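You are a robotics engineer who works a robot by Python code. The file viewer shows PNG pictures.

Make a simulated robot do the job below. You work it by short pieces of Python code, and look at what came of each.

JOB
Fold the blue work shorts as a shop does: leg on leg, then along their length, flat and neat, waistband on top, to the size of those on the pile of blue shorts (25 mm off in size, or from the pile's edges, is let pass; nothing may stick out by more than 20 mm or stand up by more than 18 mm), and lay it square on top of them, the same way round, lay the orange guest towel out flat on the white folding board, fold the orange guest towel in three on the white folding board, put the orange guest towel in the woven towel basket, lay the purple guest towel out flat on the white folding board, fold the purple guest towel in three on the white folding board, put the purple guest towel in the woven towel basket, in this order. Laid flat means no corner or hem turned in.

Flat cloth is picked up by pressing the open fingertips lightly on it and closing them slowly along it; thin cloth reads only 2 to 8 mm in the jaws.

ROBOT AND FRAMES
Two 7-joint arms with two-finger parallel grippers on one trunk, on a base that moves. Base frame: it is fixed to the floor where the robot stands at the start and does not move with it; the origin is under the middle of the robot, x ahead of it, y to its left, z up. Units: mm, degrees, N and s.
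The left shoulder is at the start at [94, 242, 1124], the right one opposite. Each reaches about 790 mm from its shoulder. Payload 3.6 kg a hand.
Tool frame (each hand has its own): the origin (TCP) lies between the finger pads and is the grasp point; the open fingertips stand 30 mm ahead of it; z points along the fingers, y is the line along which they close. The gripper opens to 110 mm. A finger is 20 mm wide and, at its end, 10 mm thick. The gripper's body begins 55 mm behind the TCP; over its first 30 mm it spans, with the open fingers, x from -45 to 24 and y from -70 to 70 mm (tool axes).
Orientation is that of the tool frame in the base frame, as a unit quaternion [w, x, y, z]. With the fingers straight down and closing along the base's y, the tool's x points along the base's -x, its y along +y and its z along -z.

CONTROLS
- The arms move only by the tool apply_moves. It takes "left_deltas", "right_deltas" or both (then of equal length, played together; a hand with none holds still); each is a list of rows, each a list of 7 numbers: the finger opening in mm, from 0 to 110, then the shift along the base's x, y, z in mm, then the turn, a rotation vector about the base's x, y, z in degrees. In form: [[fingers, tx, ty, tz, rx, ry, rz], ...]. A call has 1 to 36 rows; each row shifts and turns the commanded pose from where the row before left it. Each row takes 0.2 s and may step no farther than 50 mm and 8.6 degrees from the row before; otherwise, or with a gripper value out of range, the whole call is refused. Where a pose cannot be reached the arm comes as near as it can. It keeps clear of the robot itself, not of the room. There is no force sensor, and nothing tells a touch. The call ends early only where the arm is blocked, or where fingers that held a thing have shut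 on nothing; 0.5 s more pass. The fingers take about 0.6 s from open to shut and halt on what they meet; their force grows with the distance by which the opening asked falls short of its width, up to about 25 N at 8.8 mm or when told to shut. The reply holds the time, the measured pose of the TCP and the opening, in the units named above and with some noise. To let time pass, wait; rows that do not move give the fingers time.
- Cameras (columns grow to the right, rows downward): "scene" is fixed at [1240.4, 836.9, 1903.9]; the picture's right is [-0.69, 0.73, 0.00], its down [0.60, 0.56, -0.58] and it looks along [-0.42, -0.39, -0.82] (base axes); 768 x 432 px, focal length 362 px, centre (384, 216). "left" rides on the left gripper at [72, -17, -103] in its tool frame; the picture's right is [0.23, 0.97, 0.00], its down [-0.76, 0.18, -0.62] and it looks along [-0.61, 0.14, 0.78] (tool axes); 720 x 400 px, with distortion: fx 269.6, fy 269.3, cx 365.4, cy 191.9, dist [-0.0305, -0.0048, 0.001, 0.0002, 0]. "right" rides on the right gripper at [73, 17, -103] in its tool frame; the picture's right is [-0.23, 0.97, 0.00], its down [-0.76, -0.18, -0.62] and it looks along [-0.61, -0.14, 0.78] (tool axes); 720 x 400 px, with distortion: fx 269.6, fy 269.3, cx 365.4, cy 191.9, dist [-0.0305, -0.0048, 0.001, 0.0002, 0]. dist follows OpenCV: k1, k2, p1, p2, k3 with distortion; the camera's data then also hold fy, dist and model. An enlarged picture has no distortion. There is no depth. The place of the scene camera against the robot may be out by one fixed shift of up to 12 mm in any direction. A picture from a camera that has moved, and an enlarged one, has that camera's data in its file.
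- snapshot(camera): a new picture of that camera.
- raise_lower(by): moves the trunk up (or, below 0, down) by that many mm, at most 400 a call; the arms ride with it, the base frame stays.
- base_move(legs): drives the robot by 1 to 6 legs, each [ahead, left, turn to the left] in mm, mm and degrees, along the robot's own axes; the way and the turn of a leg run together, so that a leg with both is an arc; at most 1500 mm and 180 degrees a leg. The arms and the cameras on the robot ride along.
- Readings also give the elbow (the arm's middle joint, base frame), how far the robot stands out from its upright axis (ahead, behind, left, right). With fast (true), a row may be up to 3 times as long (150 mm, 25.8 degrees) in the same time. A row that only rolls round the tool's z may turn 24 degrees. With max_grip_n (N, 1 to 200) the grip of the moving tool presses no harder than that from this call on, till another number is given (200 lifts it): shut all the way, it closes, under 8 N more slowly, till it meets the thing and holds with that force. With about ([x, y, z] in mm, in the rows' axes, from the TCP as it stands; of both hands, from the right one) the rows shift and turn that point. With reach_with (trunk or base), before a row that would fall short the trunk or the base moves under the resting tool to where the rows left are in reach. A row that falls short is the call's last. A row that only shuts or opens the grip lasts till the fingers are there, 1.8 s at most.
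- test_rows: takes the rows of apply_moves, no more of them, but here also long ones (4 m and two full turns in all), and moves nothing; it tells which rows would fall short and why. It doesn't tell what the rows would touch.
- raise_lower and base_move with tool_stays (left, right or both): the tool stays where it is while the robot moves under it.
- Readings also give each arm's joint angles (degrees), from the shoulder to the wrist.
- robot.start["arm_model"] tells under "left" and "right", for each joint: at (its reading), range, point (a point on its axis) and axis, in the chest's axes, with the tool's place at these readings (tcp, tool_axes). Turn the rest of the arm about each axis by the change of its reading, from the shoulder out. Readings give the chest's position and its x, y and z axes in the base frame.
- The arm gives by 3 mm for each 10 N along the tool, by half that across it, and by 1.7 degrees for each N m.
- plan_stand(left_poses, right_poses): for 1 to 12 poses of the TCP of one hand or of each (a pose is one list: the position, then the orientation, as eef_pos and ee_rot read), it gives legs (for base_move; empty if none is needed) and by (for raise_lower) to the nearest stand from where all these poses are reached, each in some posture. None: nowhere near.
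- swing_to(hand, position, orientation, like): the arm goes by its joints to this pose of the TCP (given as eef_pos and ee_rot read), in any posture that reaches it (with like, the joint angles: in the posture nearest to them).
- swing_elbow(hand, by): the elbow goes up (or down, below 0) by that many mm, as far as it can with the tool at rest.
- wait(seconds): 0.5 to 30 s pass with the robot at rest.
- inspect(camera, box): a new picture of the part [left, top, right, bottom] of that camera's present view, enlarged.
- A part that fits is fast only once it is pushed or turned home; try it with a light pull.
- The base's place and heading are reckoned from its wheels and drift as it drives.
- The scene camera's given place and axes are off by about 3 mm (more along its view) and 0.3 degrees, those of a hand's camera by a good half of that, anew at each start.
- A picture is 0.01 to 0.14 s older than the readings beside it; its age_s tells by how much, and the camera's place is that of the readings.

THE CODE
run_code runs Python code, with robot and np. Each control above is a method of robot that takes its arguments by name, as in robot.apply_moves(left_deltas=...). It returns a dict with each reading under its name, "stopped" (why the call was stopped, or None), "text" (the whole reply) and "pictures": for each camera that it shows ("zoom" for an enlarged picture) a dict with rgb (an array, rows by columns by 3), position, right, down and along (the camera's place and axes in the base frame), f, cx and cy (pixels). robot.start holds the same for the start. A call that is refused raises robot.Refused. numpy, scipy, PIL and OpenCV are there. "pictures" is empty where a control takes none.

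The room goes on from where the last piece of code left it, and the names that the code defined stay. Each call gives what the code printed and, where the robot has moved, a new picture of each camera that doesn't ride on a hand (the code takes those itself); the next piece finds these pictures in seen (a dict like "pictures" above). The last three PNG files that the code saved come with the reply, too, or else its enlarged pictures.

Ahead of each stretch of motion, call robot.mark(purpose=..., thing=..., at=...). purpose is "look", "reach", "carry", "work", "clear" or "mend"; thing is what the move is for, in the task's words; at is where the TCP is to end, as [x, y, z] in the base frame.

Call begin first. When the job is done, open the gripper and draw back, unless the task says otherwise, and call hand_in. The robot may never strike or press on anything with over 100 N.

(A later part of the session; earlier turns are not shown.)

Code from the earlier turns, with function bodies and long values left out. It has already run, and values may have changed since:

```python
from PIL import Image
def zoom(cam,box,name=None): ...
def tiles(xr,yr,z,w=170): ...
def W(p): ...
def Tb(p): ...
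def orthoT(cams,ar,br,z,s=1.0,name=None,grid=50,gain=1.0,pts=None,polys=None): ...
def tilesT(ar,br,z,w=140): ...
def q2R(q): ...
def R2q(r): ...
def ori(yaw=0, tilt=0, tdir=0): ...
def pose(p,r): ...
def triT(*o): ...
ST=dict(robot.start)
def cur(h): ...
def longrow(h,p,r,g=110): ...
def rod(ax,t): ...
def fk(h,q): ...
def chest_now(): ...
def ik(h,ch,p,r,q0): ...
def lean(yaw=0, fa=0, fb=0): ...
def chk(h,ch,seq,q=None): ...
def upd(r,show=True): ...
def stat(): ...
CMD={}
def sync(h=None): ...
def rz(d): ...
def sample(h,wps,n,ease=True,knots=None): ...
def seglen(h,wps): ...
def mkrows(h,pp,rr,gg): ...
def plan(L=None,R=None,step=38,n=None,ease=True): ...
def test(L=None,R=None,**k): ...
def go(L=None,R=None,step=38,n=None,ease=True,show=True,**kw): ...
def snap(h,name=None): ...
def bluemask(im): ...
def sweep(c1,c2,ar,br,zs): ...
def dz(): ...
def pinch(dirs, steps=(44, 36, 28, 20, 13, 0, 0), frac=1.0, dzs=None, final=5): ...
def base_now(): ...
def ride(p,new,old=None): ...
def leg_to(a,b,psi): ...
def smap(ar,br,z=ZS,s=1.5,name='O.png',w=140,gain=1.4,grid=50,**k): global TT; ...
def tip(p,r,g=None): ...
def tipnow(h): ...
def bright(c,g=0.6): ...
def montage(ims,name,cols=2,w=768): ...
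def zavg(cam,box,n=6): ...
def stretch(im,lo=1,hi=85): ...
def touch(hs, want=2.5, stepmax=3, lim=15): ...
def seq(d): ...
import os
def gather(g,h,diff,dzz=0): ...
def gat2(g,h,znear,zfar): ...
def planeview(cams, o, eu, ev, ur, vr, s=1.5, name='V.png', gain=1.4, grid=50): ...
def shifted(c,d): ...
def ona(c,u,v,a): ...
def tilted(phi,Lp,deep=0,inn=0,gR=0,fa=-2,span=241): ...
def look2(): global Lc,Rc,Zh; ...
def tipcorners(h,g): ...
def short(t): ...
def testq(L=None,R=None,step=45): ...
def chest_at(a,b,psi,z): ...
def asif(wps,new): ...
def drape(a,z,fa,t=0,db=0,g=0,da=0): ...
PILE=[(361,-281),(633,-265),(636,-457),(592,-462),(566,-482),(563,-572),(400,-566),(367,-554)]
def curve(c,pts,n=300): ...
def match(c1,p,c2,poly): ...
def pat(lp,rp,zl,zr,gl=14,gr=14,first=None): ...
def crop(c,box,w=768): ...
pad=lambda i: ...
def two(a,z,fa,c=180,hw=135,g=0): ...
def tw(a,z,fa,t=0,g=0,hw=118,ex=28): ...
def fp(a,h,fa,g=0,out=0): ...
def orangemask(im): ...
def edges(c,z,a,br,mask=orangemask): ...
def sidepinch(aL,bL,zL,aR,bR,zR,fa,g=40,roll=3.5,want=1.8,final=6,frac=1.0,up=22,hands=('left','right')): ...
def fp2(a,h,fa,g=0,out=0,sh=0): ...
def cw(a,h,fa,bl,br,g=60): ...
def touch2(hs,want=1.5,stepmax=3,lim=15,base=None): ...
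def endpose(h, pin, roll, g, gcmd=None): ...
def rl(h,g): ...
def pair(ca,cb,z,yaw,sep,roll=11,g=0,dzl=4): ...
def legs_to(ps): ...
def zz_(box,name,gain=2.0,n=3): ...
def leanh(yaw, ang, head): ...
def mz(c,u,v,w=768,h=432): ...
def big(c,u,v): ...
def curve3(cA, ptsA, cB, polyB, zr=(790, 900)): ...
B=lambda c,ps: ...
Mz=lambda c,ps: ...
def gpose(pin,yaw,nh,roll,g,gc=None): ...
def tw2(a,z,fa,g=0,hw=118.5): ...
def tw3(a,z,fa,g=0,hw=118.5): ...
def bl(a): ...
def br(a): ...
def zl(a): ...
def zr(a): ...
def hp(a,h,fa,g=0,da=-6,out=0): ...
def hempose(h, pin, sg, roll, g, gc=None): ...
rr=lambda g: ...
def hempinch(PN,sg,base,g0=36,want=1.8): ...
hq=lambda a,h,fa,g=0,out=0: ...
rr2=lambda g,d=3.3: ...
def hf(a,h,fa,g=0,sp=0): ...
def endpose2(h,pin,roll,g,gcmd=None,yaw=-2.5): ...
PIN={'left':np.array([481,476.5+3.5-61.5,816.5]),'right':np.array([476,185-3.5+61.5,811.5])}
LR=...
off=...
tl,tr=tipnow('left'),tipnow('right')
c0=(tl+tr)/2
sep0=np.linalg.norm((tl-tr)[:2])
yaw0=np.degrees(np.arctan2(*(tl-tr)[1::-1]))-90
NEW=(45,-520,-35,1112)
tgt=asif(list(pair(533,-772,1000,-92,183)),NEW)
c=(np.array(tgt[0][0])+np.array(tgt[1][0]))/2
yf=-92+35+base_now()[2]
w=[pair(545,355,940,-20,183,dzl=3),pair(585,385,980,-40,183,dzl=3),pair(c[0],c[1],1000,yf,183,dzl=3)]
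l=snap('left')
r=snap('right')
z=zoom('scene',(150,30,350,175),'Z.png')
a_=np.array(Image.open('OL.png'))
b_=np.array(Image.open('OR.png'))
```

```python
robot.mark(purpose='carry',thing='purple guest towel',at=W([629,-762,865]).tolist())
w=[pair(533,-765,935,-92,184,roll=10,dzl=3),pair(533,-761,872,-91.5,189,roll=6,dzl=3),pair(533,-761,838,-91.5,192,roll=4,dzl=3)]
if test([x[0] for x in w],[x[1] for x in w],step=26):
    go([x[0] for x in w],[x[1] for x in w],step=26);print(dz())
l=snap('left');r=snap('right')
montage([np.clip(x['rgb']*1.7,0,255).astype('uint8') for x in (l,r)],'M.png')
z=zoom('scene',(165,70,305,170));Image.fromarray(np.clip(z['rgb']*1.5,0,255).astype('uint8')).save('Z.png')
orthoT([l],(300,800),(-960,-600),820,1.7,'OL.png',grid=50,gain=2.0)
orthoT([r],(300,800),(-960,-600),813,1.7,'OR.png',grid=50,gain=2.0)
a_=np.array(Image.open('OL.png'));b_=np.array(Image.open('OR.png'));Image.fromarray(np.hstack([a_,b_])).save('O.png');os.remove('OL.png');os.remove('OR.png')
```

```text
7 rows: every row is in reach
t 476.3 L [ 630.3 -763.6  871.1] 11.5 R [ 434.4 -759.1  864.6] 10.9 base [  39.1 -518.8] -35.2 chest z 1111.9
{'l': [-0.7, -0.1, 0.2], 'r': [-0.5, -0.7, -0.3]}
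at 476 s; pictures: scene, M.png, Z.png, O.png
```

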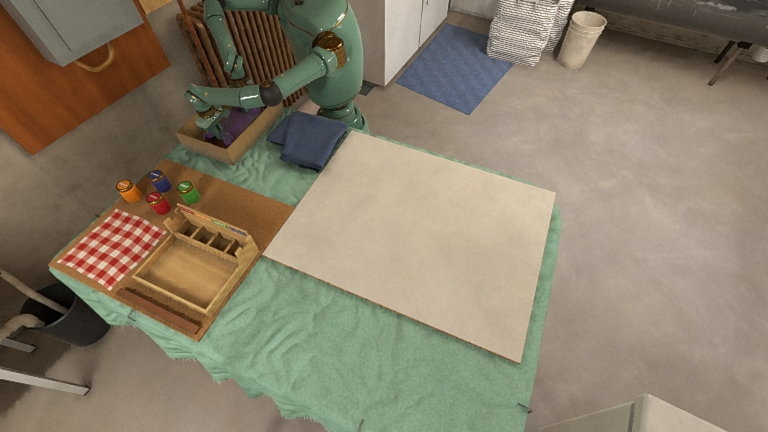

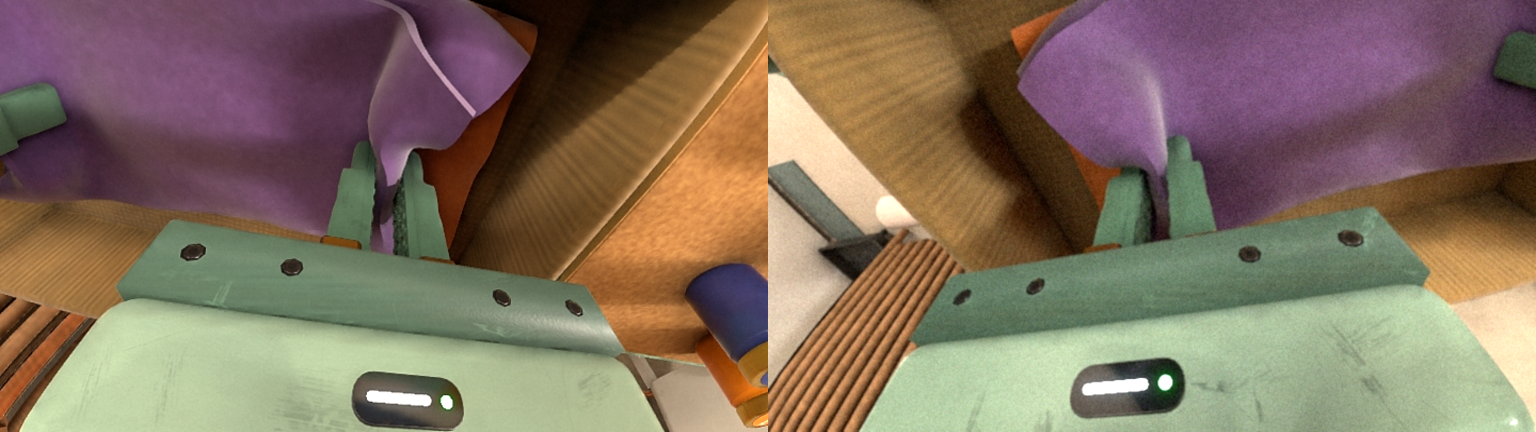

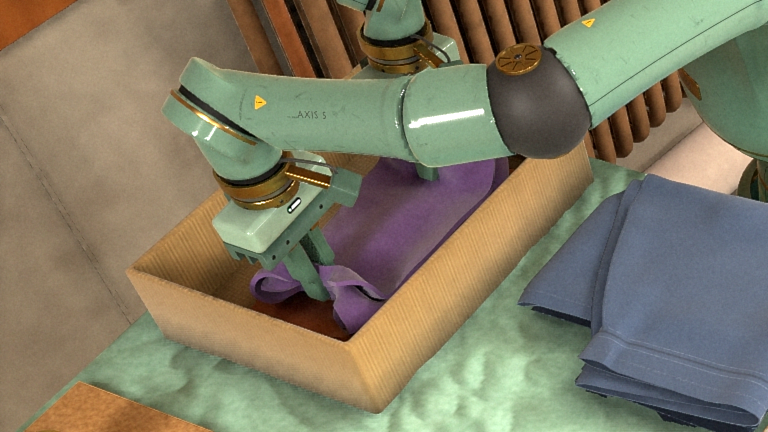

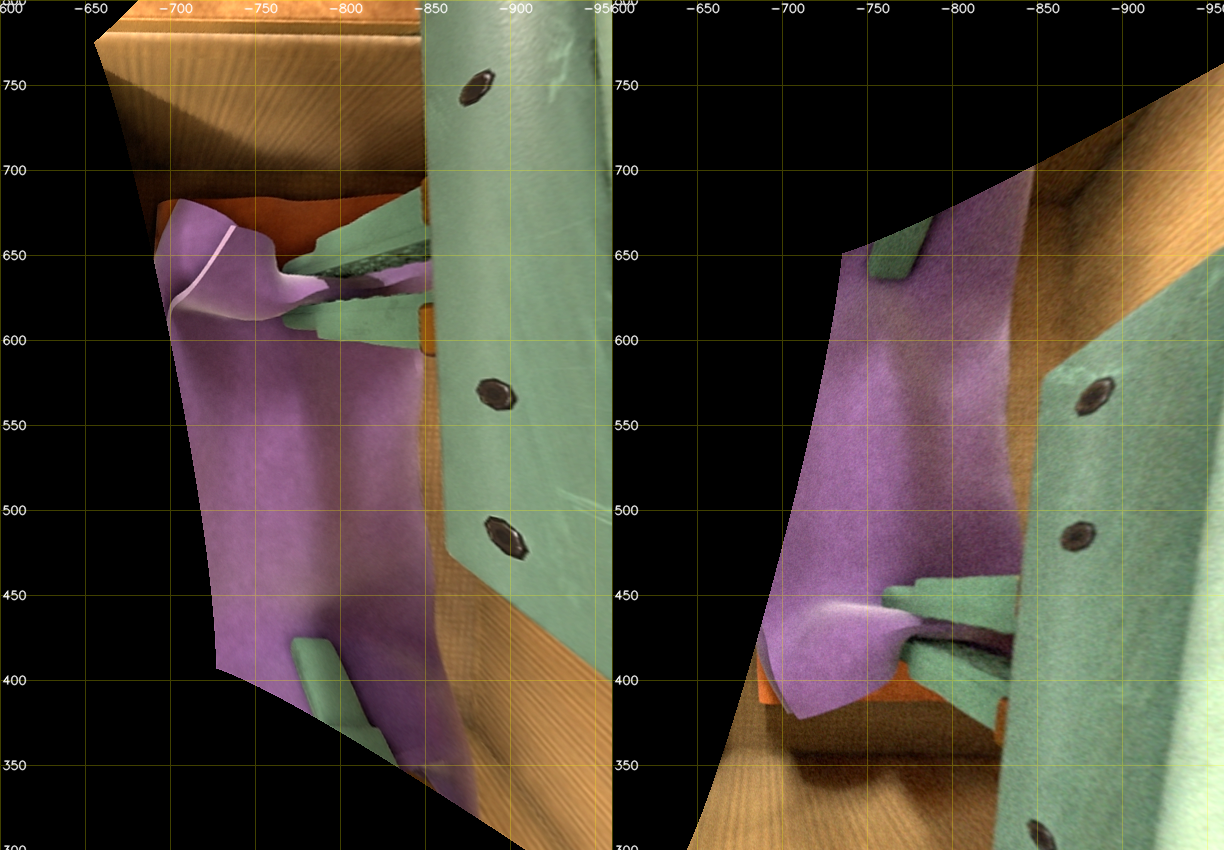

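```python
w=pair(533.5,-761,833,-91.5,193,roll=3,dzl=3)
go([w[0]],[w[1]],n=1);print(dz())
robot.mark(purpose='clear',thing='purple guest towel',at=W([655,-762,965]).tolist())
ws=[pair(533.5,-761,833,-91.5,193+(g-12),roll=r_,g=g,dzl=3) for g,r_ in ((20,2),(30,2),(42,1),(55,0))]
seq({'left':[x[0] for x in ws],'right':[x[1] for x in ws]});print(dz())
l=snap('left');r=snap('right')
montage([np.clip(x['rgb']*1.7,0,255).astype('uint8') for x in (l,r)],'M.png')
z=zoom('scene',(165,70,305,170));Image.fromarray(np.clip(z['rgb']*1.5,0,255).astype('uint8')).save('Z.png')
```

```text
t 477.1 L [ 631.2 -764.   866.6] 11.5 R [ 435.1 -758.4  860.2] 10.9 base [  39.1 -518.8] -35.2 chest z 1111.9
{'l': [-0.4, -0.5, 0.6], 'r': [-0.4, 0.1, 0.2]}
t 478.4 L [ 651.2 -764.   866.3] 55.4 R [ 415.3 -758.6  859.8] 54.9 base [  39.  -518.9] -35.2 chest z 1111.9
{'l': [-0.3, 0.1, 0.3], 'r': [-0.2, -0.7, -0.2]}
at 479 s; pictures: scene, M.png, Z.png
```

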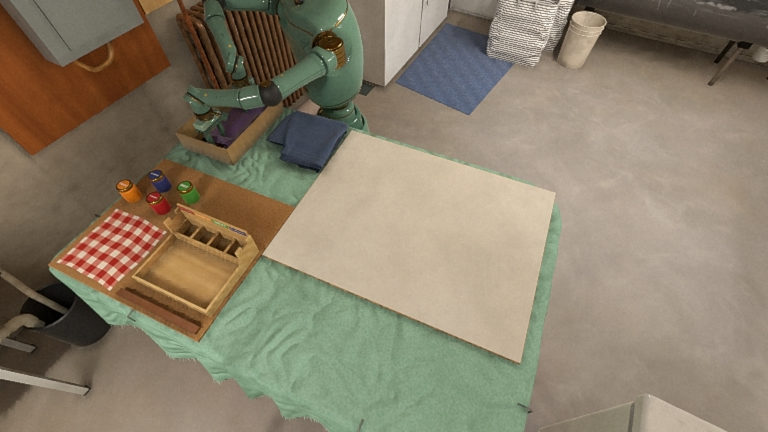

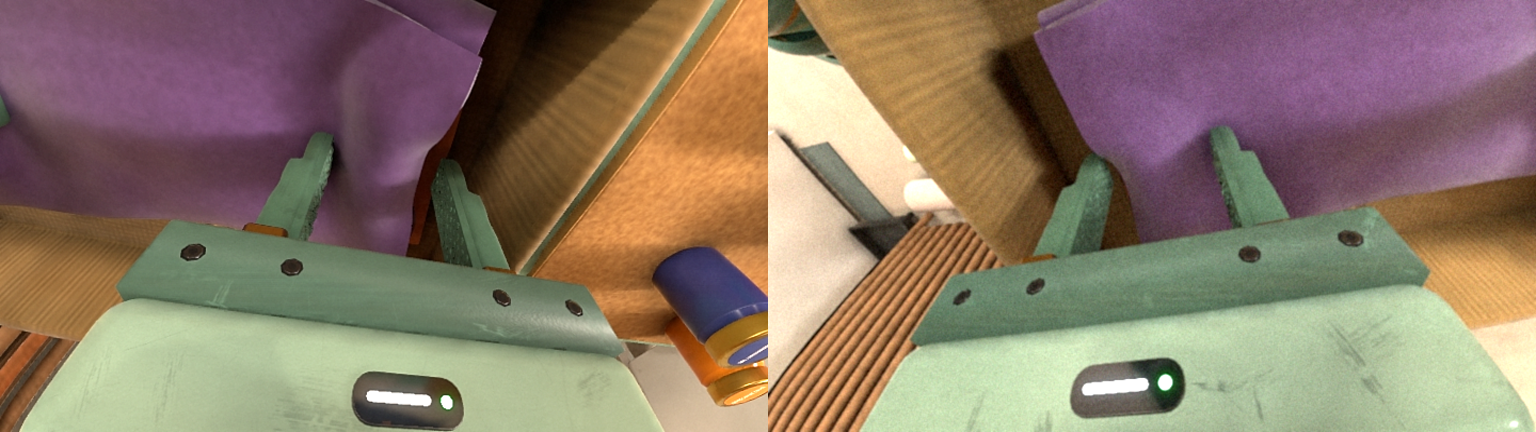

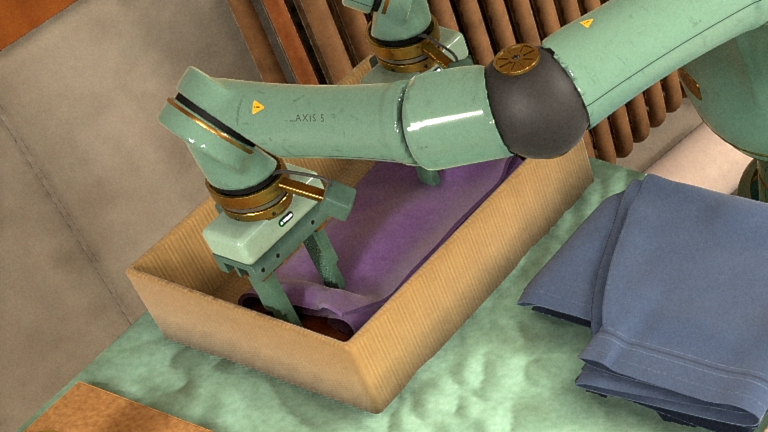

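```python
robot.mark(purpose='work',thing='purple guest towel',at=W([660,-764,866]).tolist())
RL=lean(-91.5,0,0)
L=[tip([654,-764,846],RL,55),tip([651,-764,872],RL,40)]
R=[tip([407,-758,838],RL,55),tip([409,-758,866],RL,44)]
if test(L,R,n=4): go(L,R,n=4);print(dz())
l=snap('left');r=snap('right')
montage([np.clip(x['rgb']*1.7,0,255).astype('uint8') for x in (l,r)],'M.png')
z=zoom('scene',(185,90,285,160));Image.fromarray(np.clip(z['rgb']*1.8,0,255).astype('uint8')).save('Z.png')
orthoT([l],(540,740),(-880,-660),838,3,'OL.png',grid=20,gain=2.0)
orthoT([r],(330,530),(-880,-660),830,3,'OR.png',grid=20,gain=2.0)
a_=np.array(Image.open('OL.png'));b_=np.array(Image.open('OR.png'));Image.fromarray(np.hstack([a_,b_])).save('O.png');os.remove('OL.png');os.remove('OR.png')
```

```text
4 rows: every row is in reach
t 480.3 L [ 651.3 -763.9  901.8] 39.8 R [ 408.9 -758.   895.5] 44.5 base [  39.1 -518.8] -35.2 chest z 1111.2
{'l': [0.3, 0.1, -0.2], 'r': [-0.1, 0.0, -0.5]}
at 480 s; pictures: scene, M.png, Z.png, O.png
```

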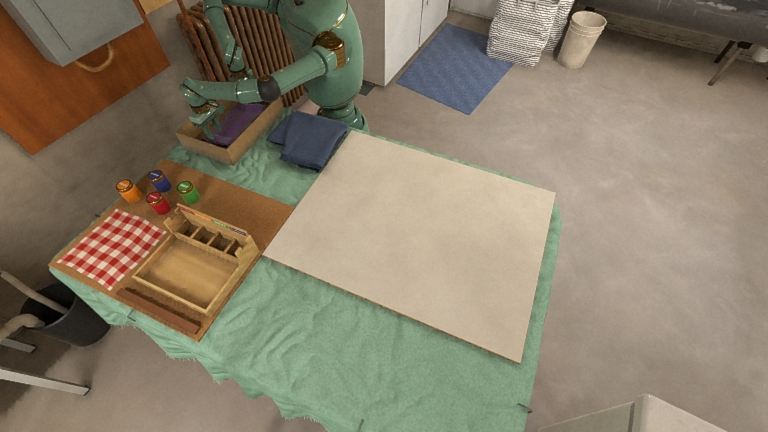

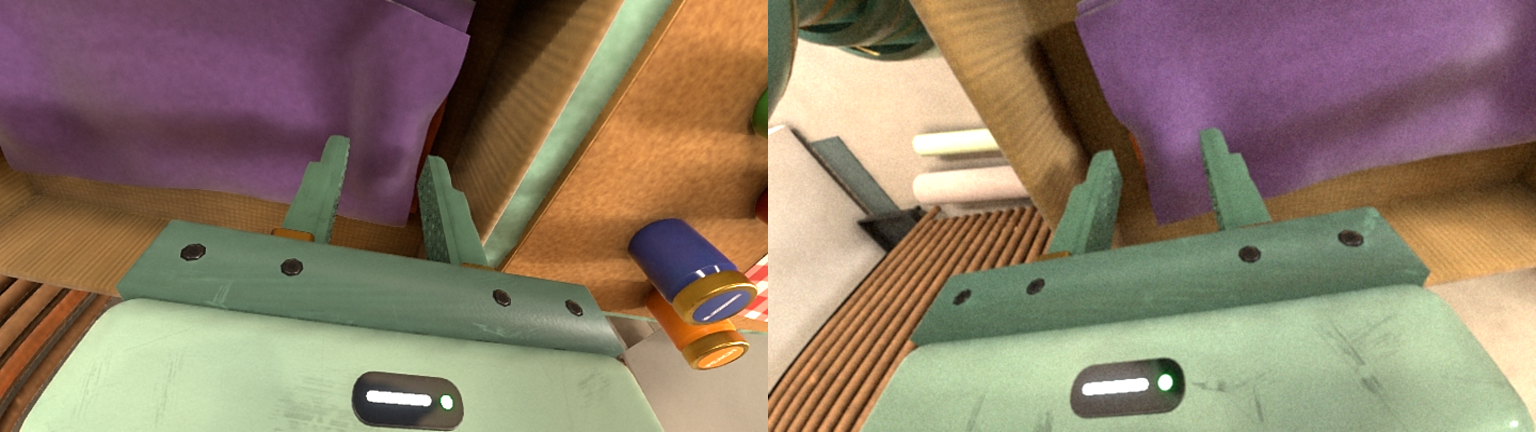

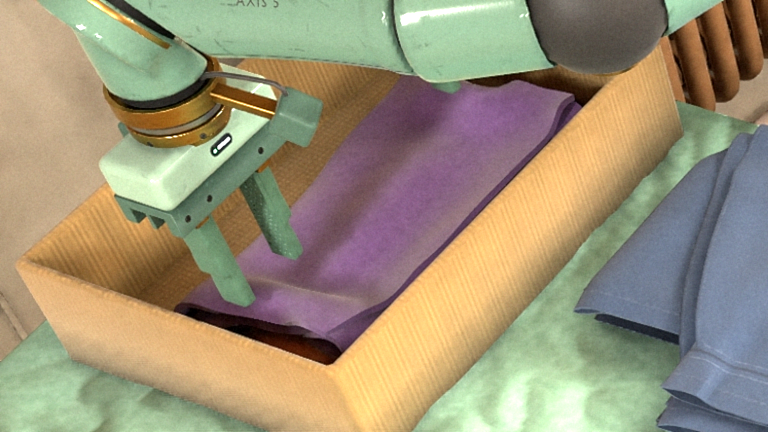

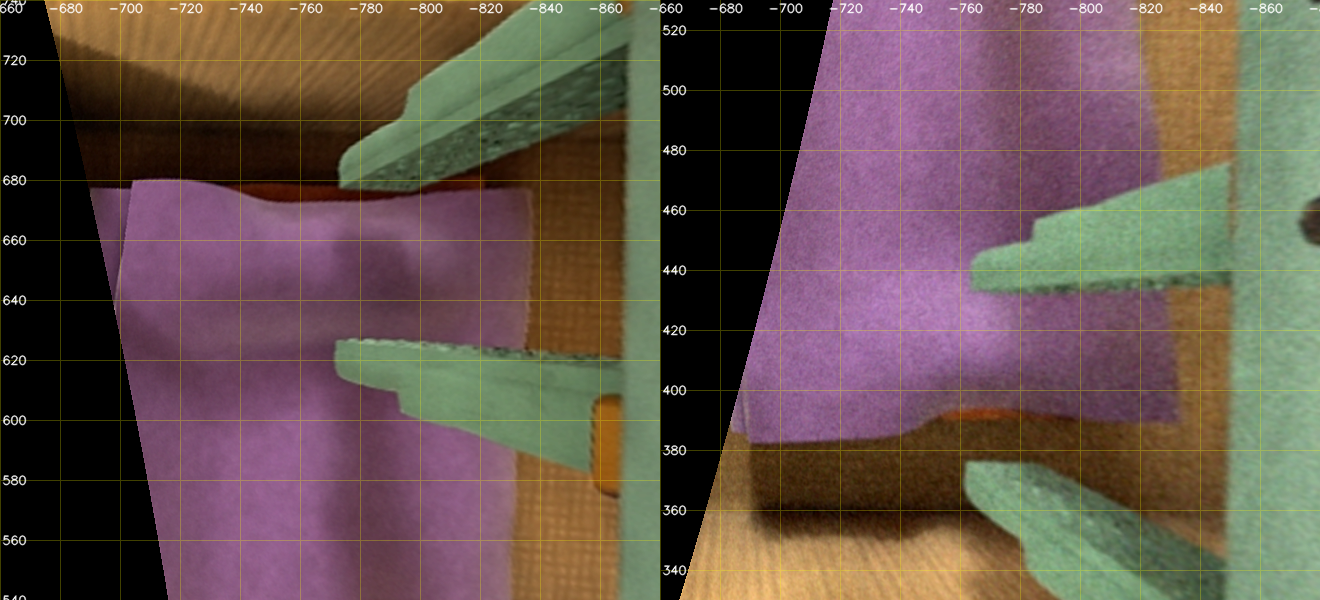

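```python
L=[tip([651,-760,850],RL,18),tip([656,-758,833],RL,16)]
R=[tip([413,-760,844],RL,18),tip([411,-761,826],RL,16)]
if test(L,R,n=4): go(L,R,n=4);print(dz())
robot.mark(purpose='clear',thing='purple guest towel',at=W([650,-750,990]).tolist())
L=[tip([656,-758,862],RL,20),tip([648,-752,950],lean(-88,0,0),50)]
R=[tip([411,-761,856],RL,20),tip([412,-757,944],lean(-88,0,0),50)]
if test(L,R,step=32): go(L,R,step=32);print(dz())
l=snap('left');r=snap('right')
montage([np.clip(x['rgb']*1.7,0,255).astype('uint8') for x in (l,r)],'M.png')
z=zoom('scene',(185,90,285,160));Image.fromarray(np.clip(z['rgb']*1.8,0,255).astype('uint8')).save('Z.png')
orthoT([l],(300,800),(-960,-600),834,1.7,'OL.png',grid=50,gain=2.0)
orthoT([r],(300,800),(-960,-600),827,1.7,'OR.png',grid=50,gain=2.0)
a_=np.array(Image.open('OL.png'));b_=np.array(Image.open('OR.png'));Image.fromarray(np.hstack([a_,b_])).save('O.png');os.remove('OL.png');os.remove('OR.png')
```

```text
4 rows: every row is in reach
t 481.6 L [ 656.1 -757.7  864.3] 14.0 R [ 410.6 -760.7  856.2] 14.3 base [  39.1 -518.8] -35.1 chest z 1111.0
{'l': [0.1, 0.3, 1.3], 'r': [-0.4, 0.3, 0.2]}
4 rows: every row is in reach
t 483.0 L [ 647.5 -752.   980.6] 49.8 R [ 411.1 -756.9  973.9] 50.1 base [  39.1 -518.8] -35.2 chest z 1110.9
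{'l': [-0.5, 0.0, 0.6], 'r': [-0.9, 0.1, -0.1]}
at 483 s; pictures: scene, M.png, Z.png, O.png
```

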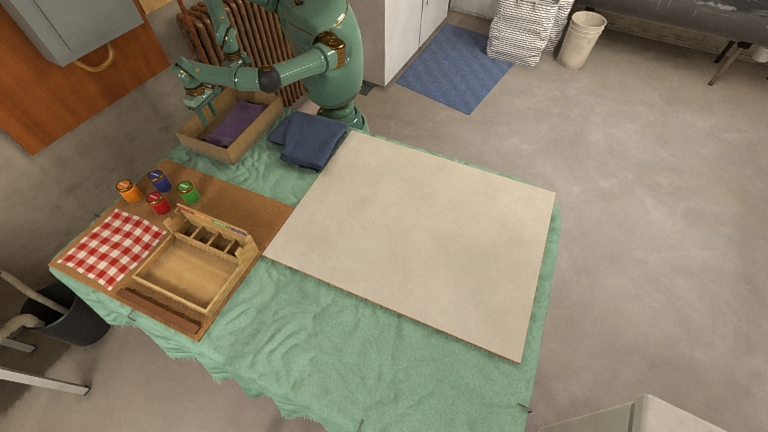

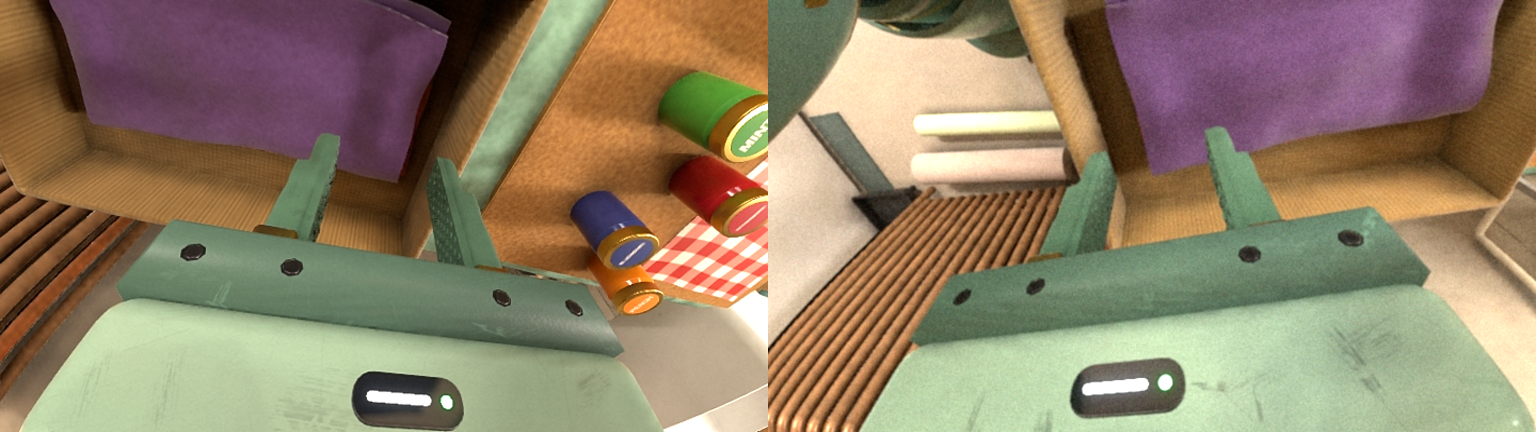

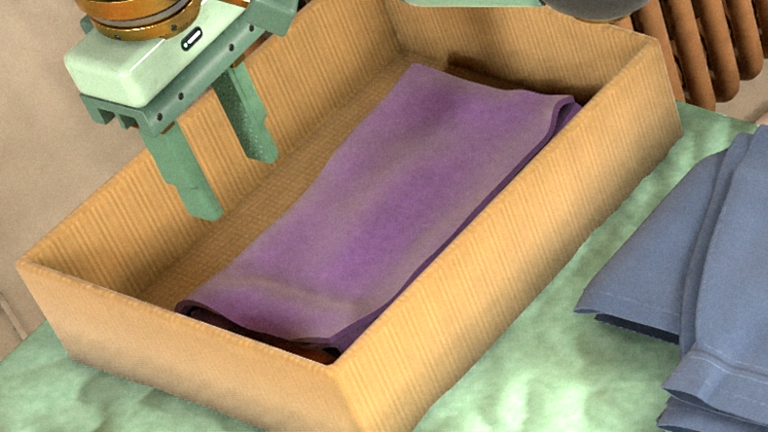

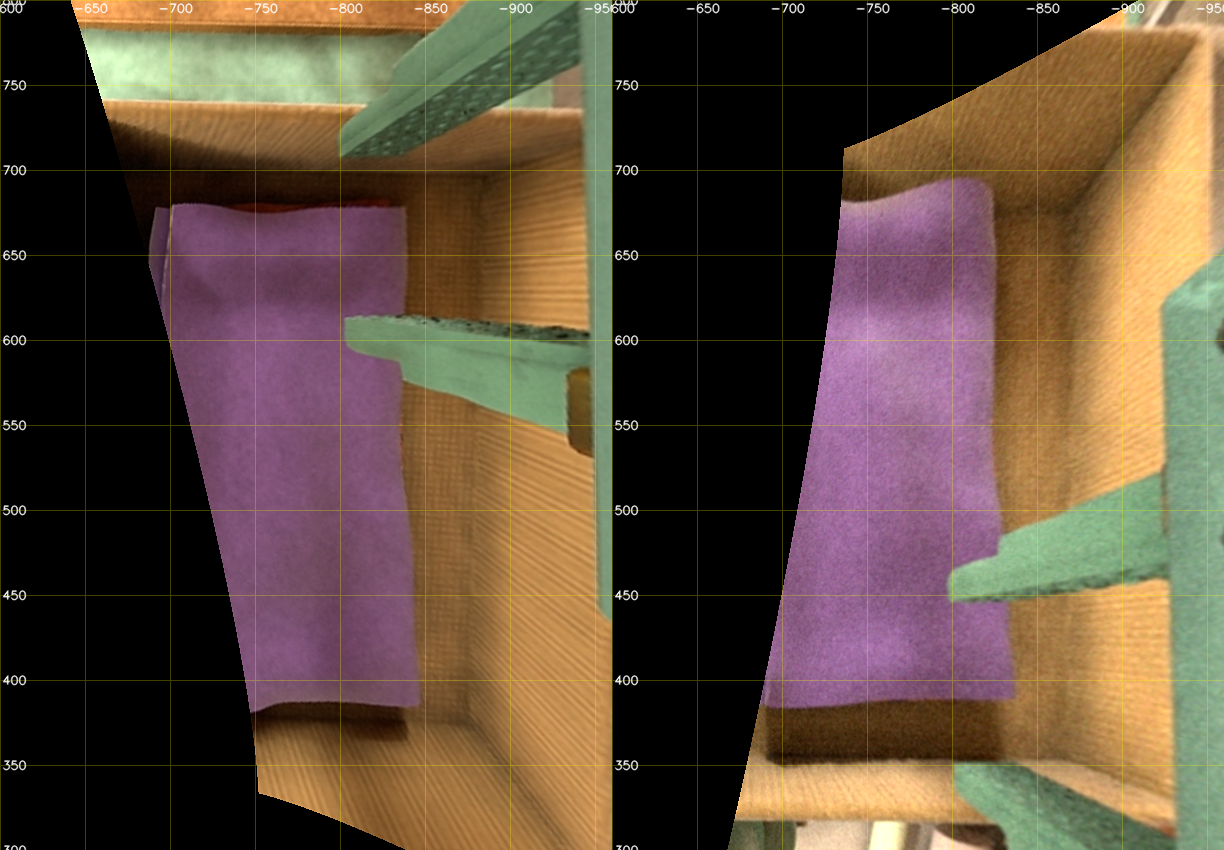

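```python
robot.mark(purpose='clear',thing='purple guest towel',at=W([540,-660,1090]).tolist())
L=[tip([540,-660,1060],lean(-70,0,0),80)];R=[tip([345,-830,1055],lean(-70,0,0),80)]
if test(L,R,step=36): go(L,R,step=36)
upd(robot.wait(seconds=1.5))
s=snap('scene');s0=robot.start['pictures']['scene']['rgb']
montage([s0,s['rgb']],'M.png')
z=zoom('scene',(160,70,370,190));Image.fromarray(np.clip(z['rgb']*1.5,0,255).astype('uint8')).resize((1380,776),Image.LANCZOS).save('Z.png')
smap((300,720),(-640,-220),z=825,s=2,gain=1.9,polys=[PILE])
```

```text
5 rows: every row is in reach
t 485.3 L [ 539.6 -661.  1090.6] 79.8 R [ 344.4 -829.9 1084.4] 80.1 base [  39.  -518.9] -35.2 chest z 1112.0
t 486.8 L [ 540.3 -661.1 1090. ] 79.8 R [ 344.5 -829.9 1084.4] 80.1 base [  39.1 -518.8] -35.2 chest z 1112.0
at 487 s; pictures: scene, M.png, Z.png, O.png
```

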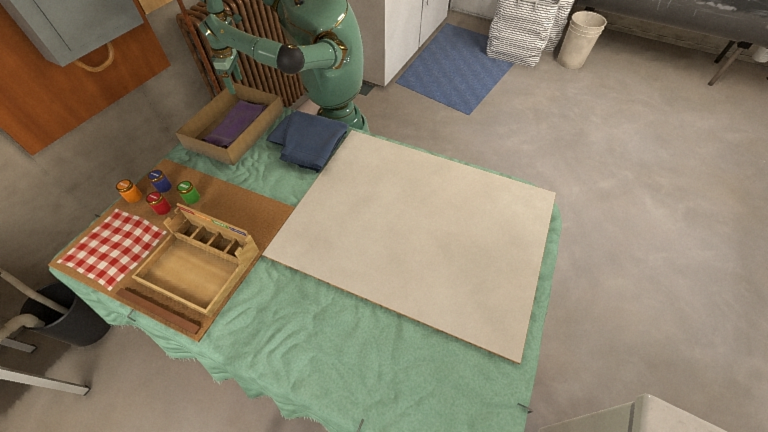

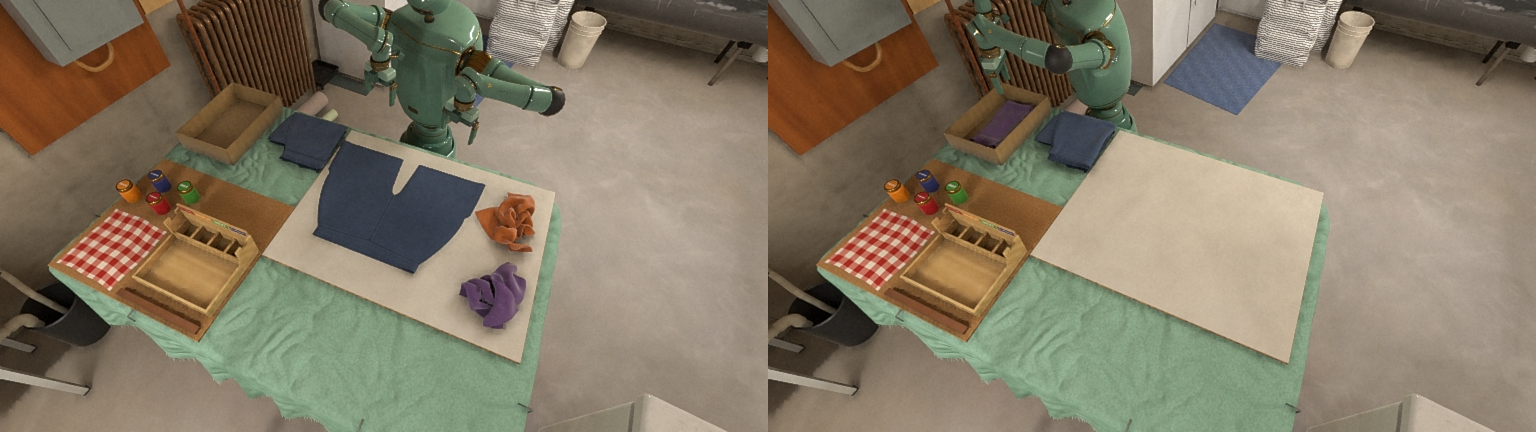

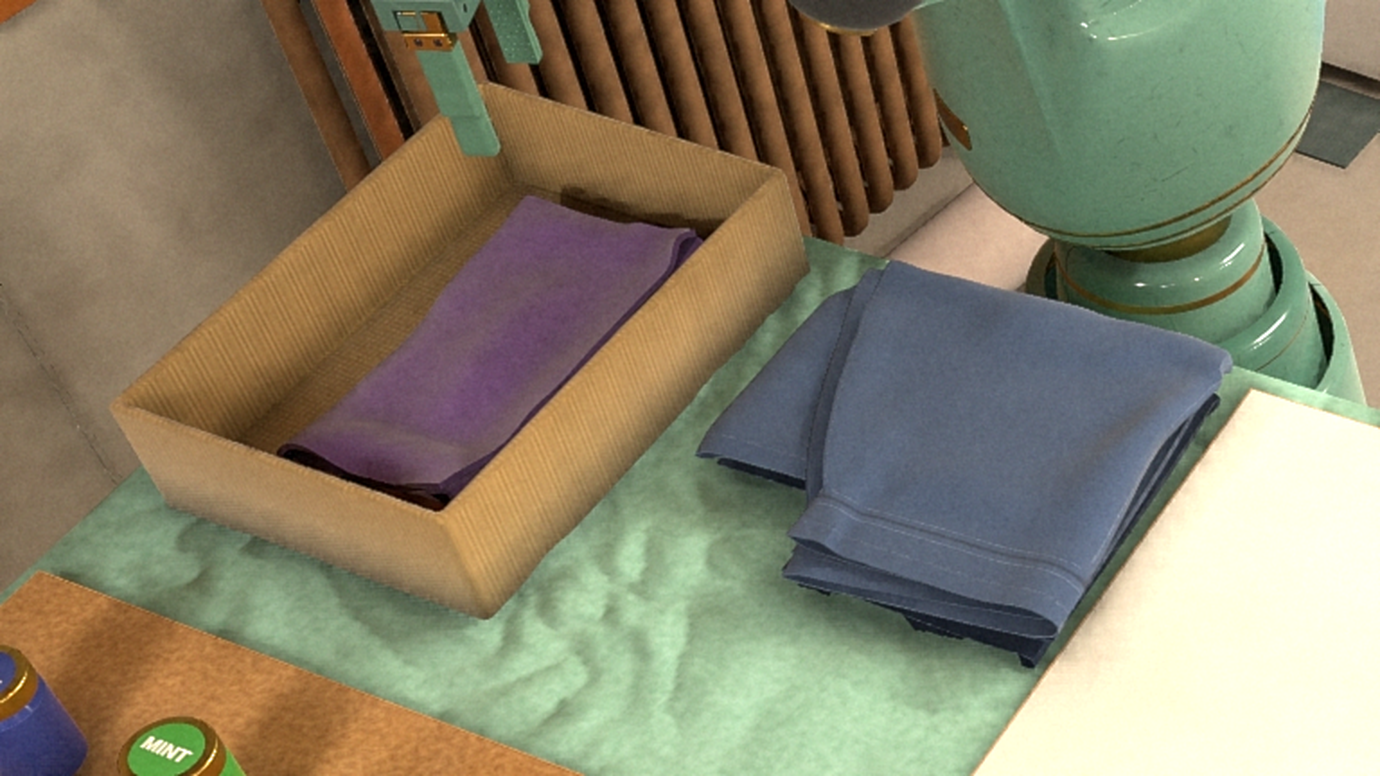

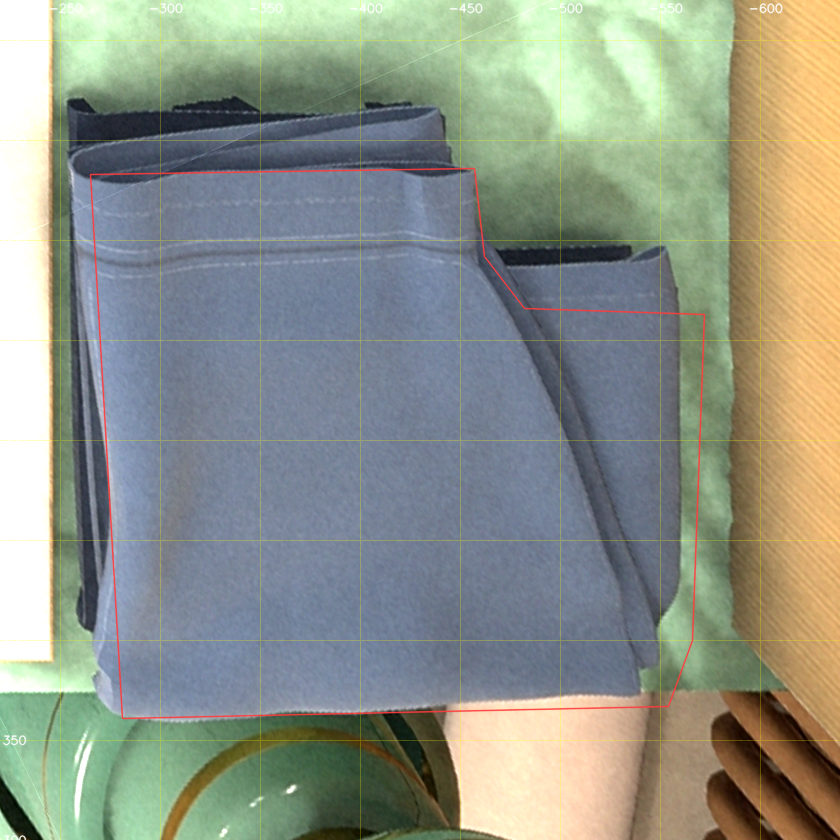

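Request:
hand_in()

```text
Handed in.
```

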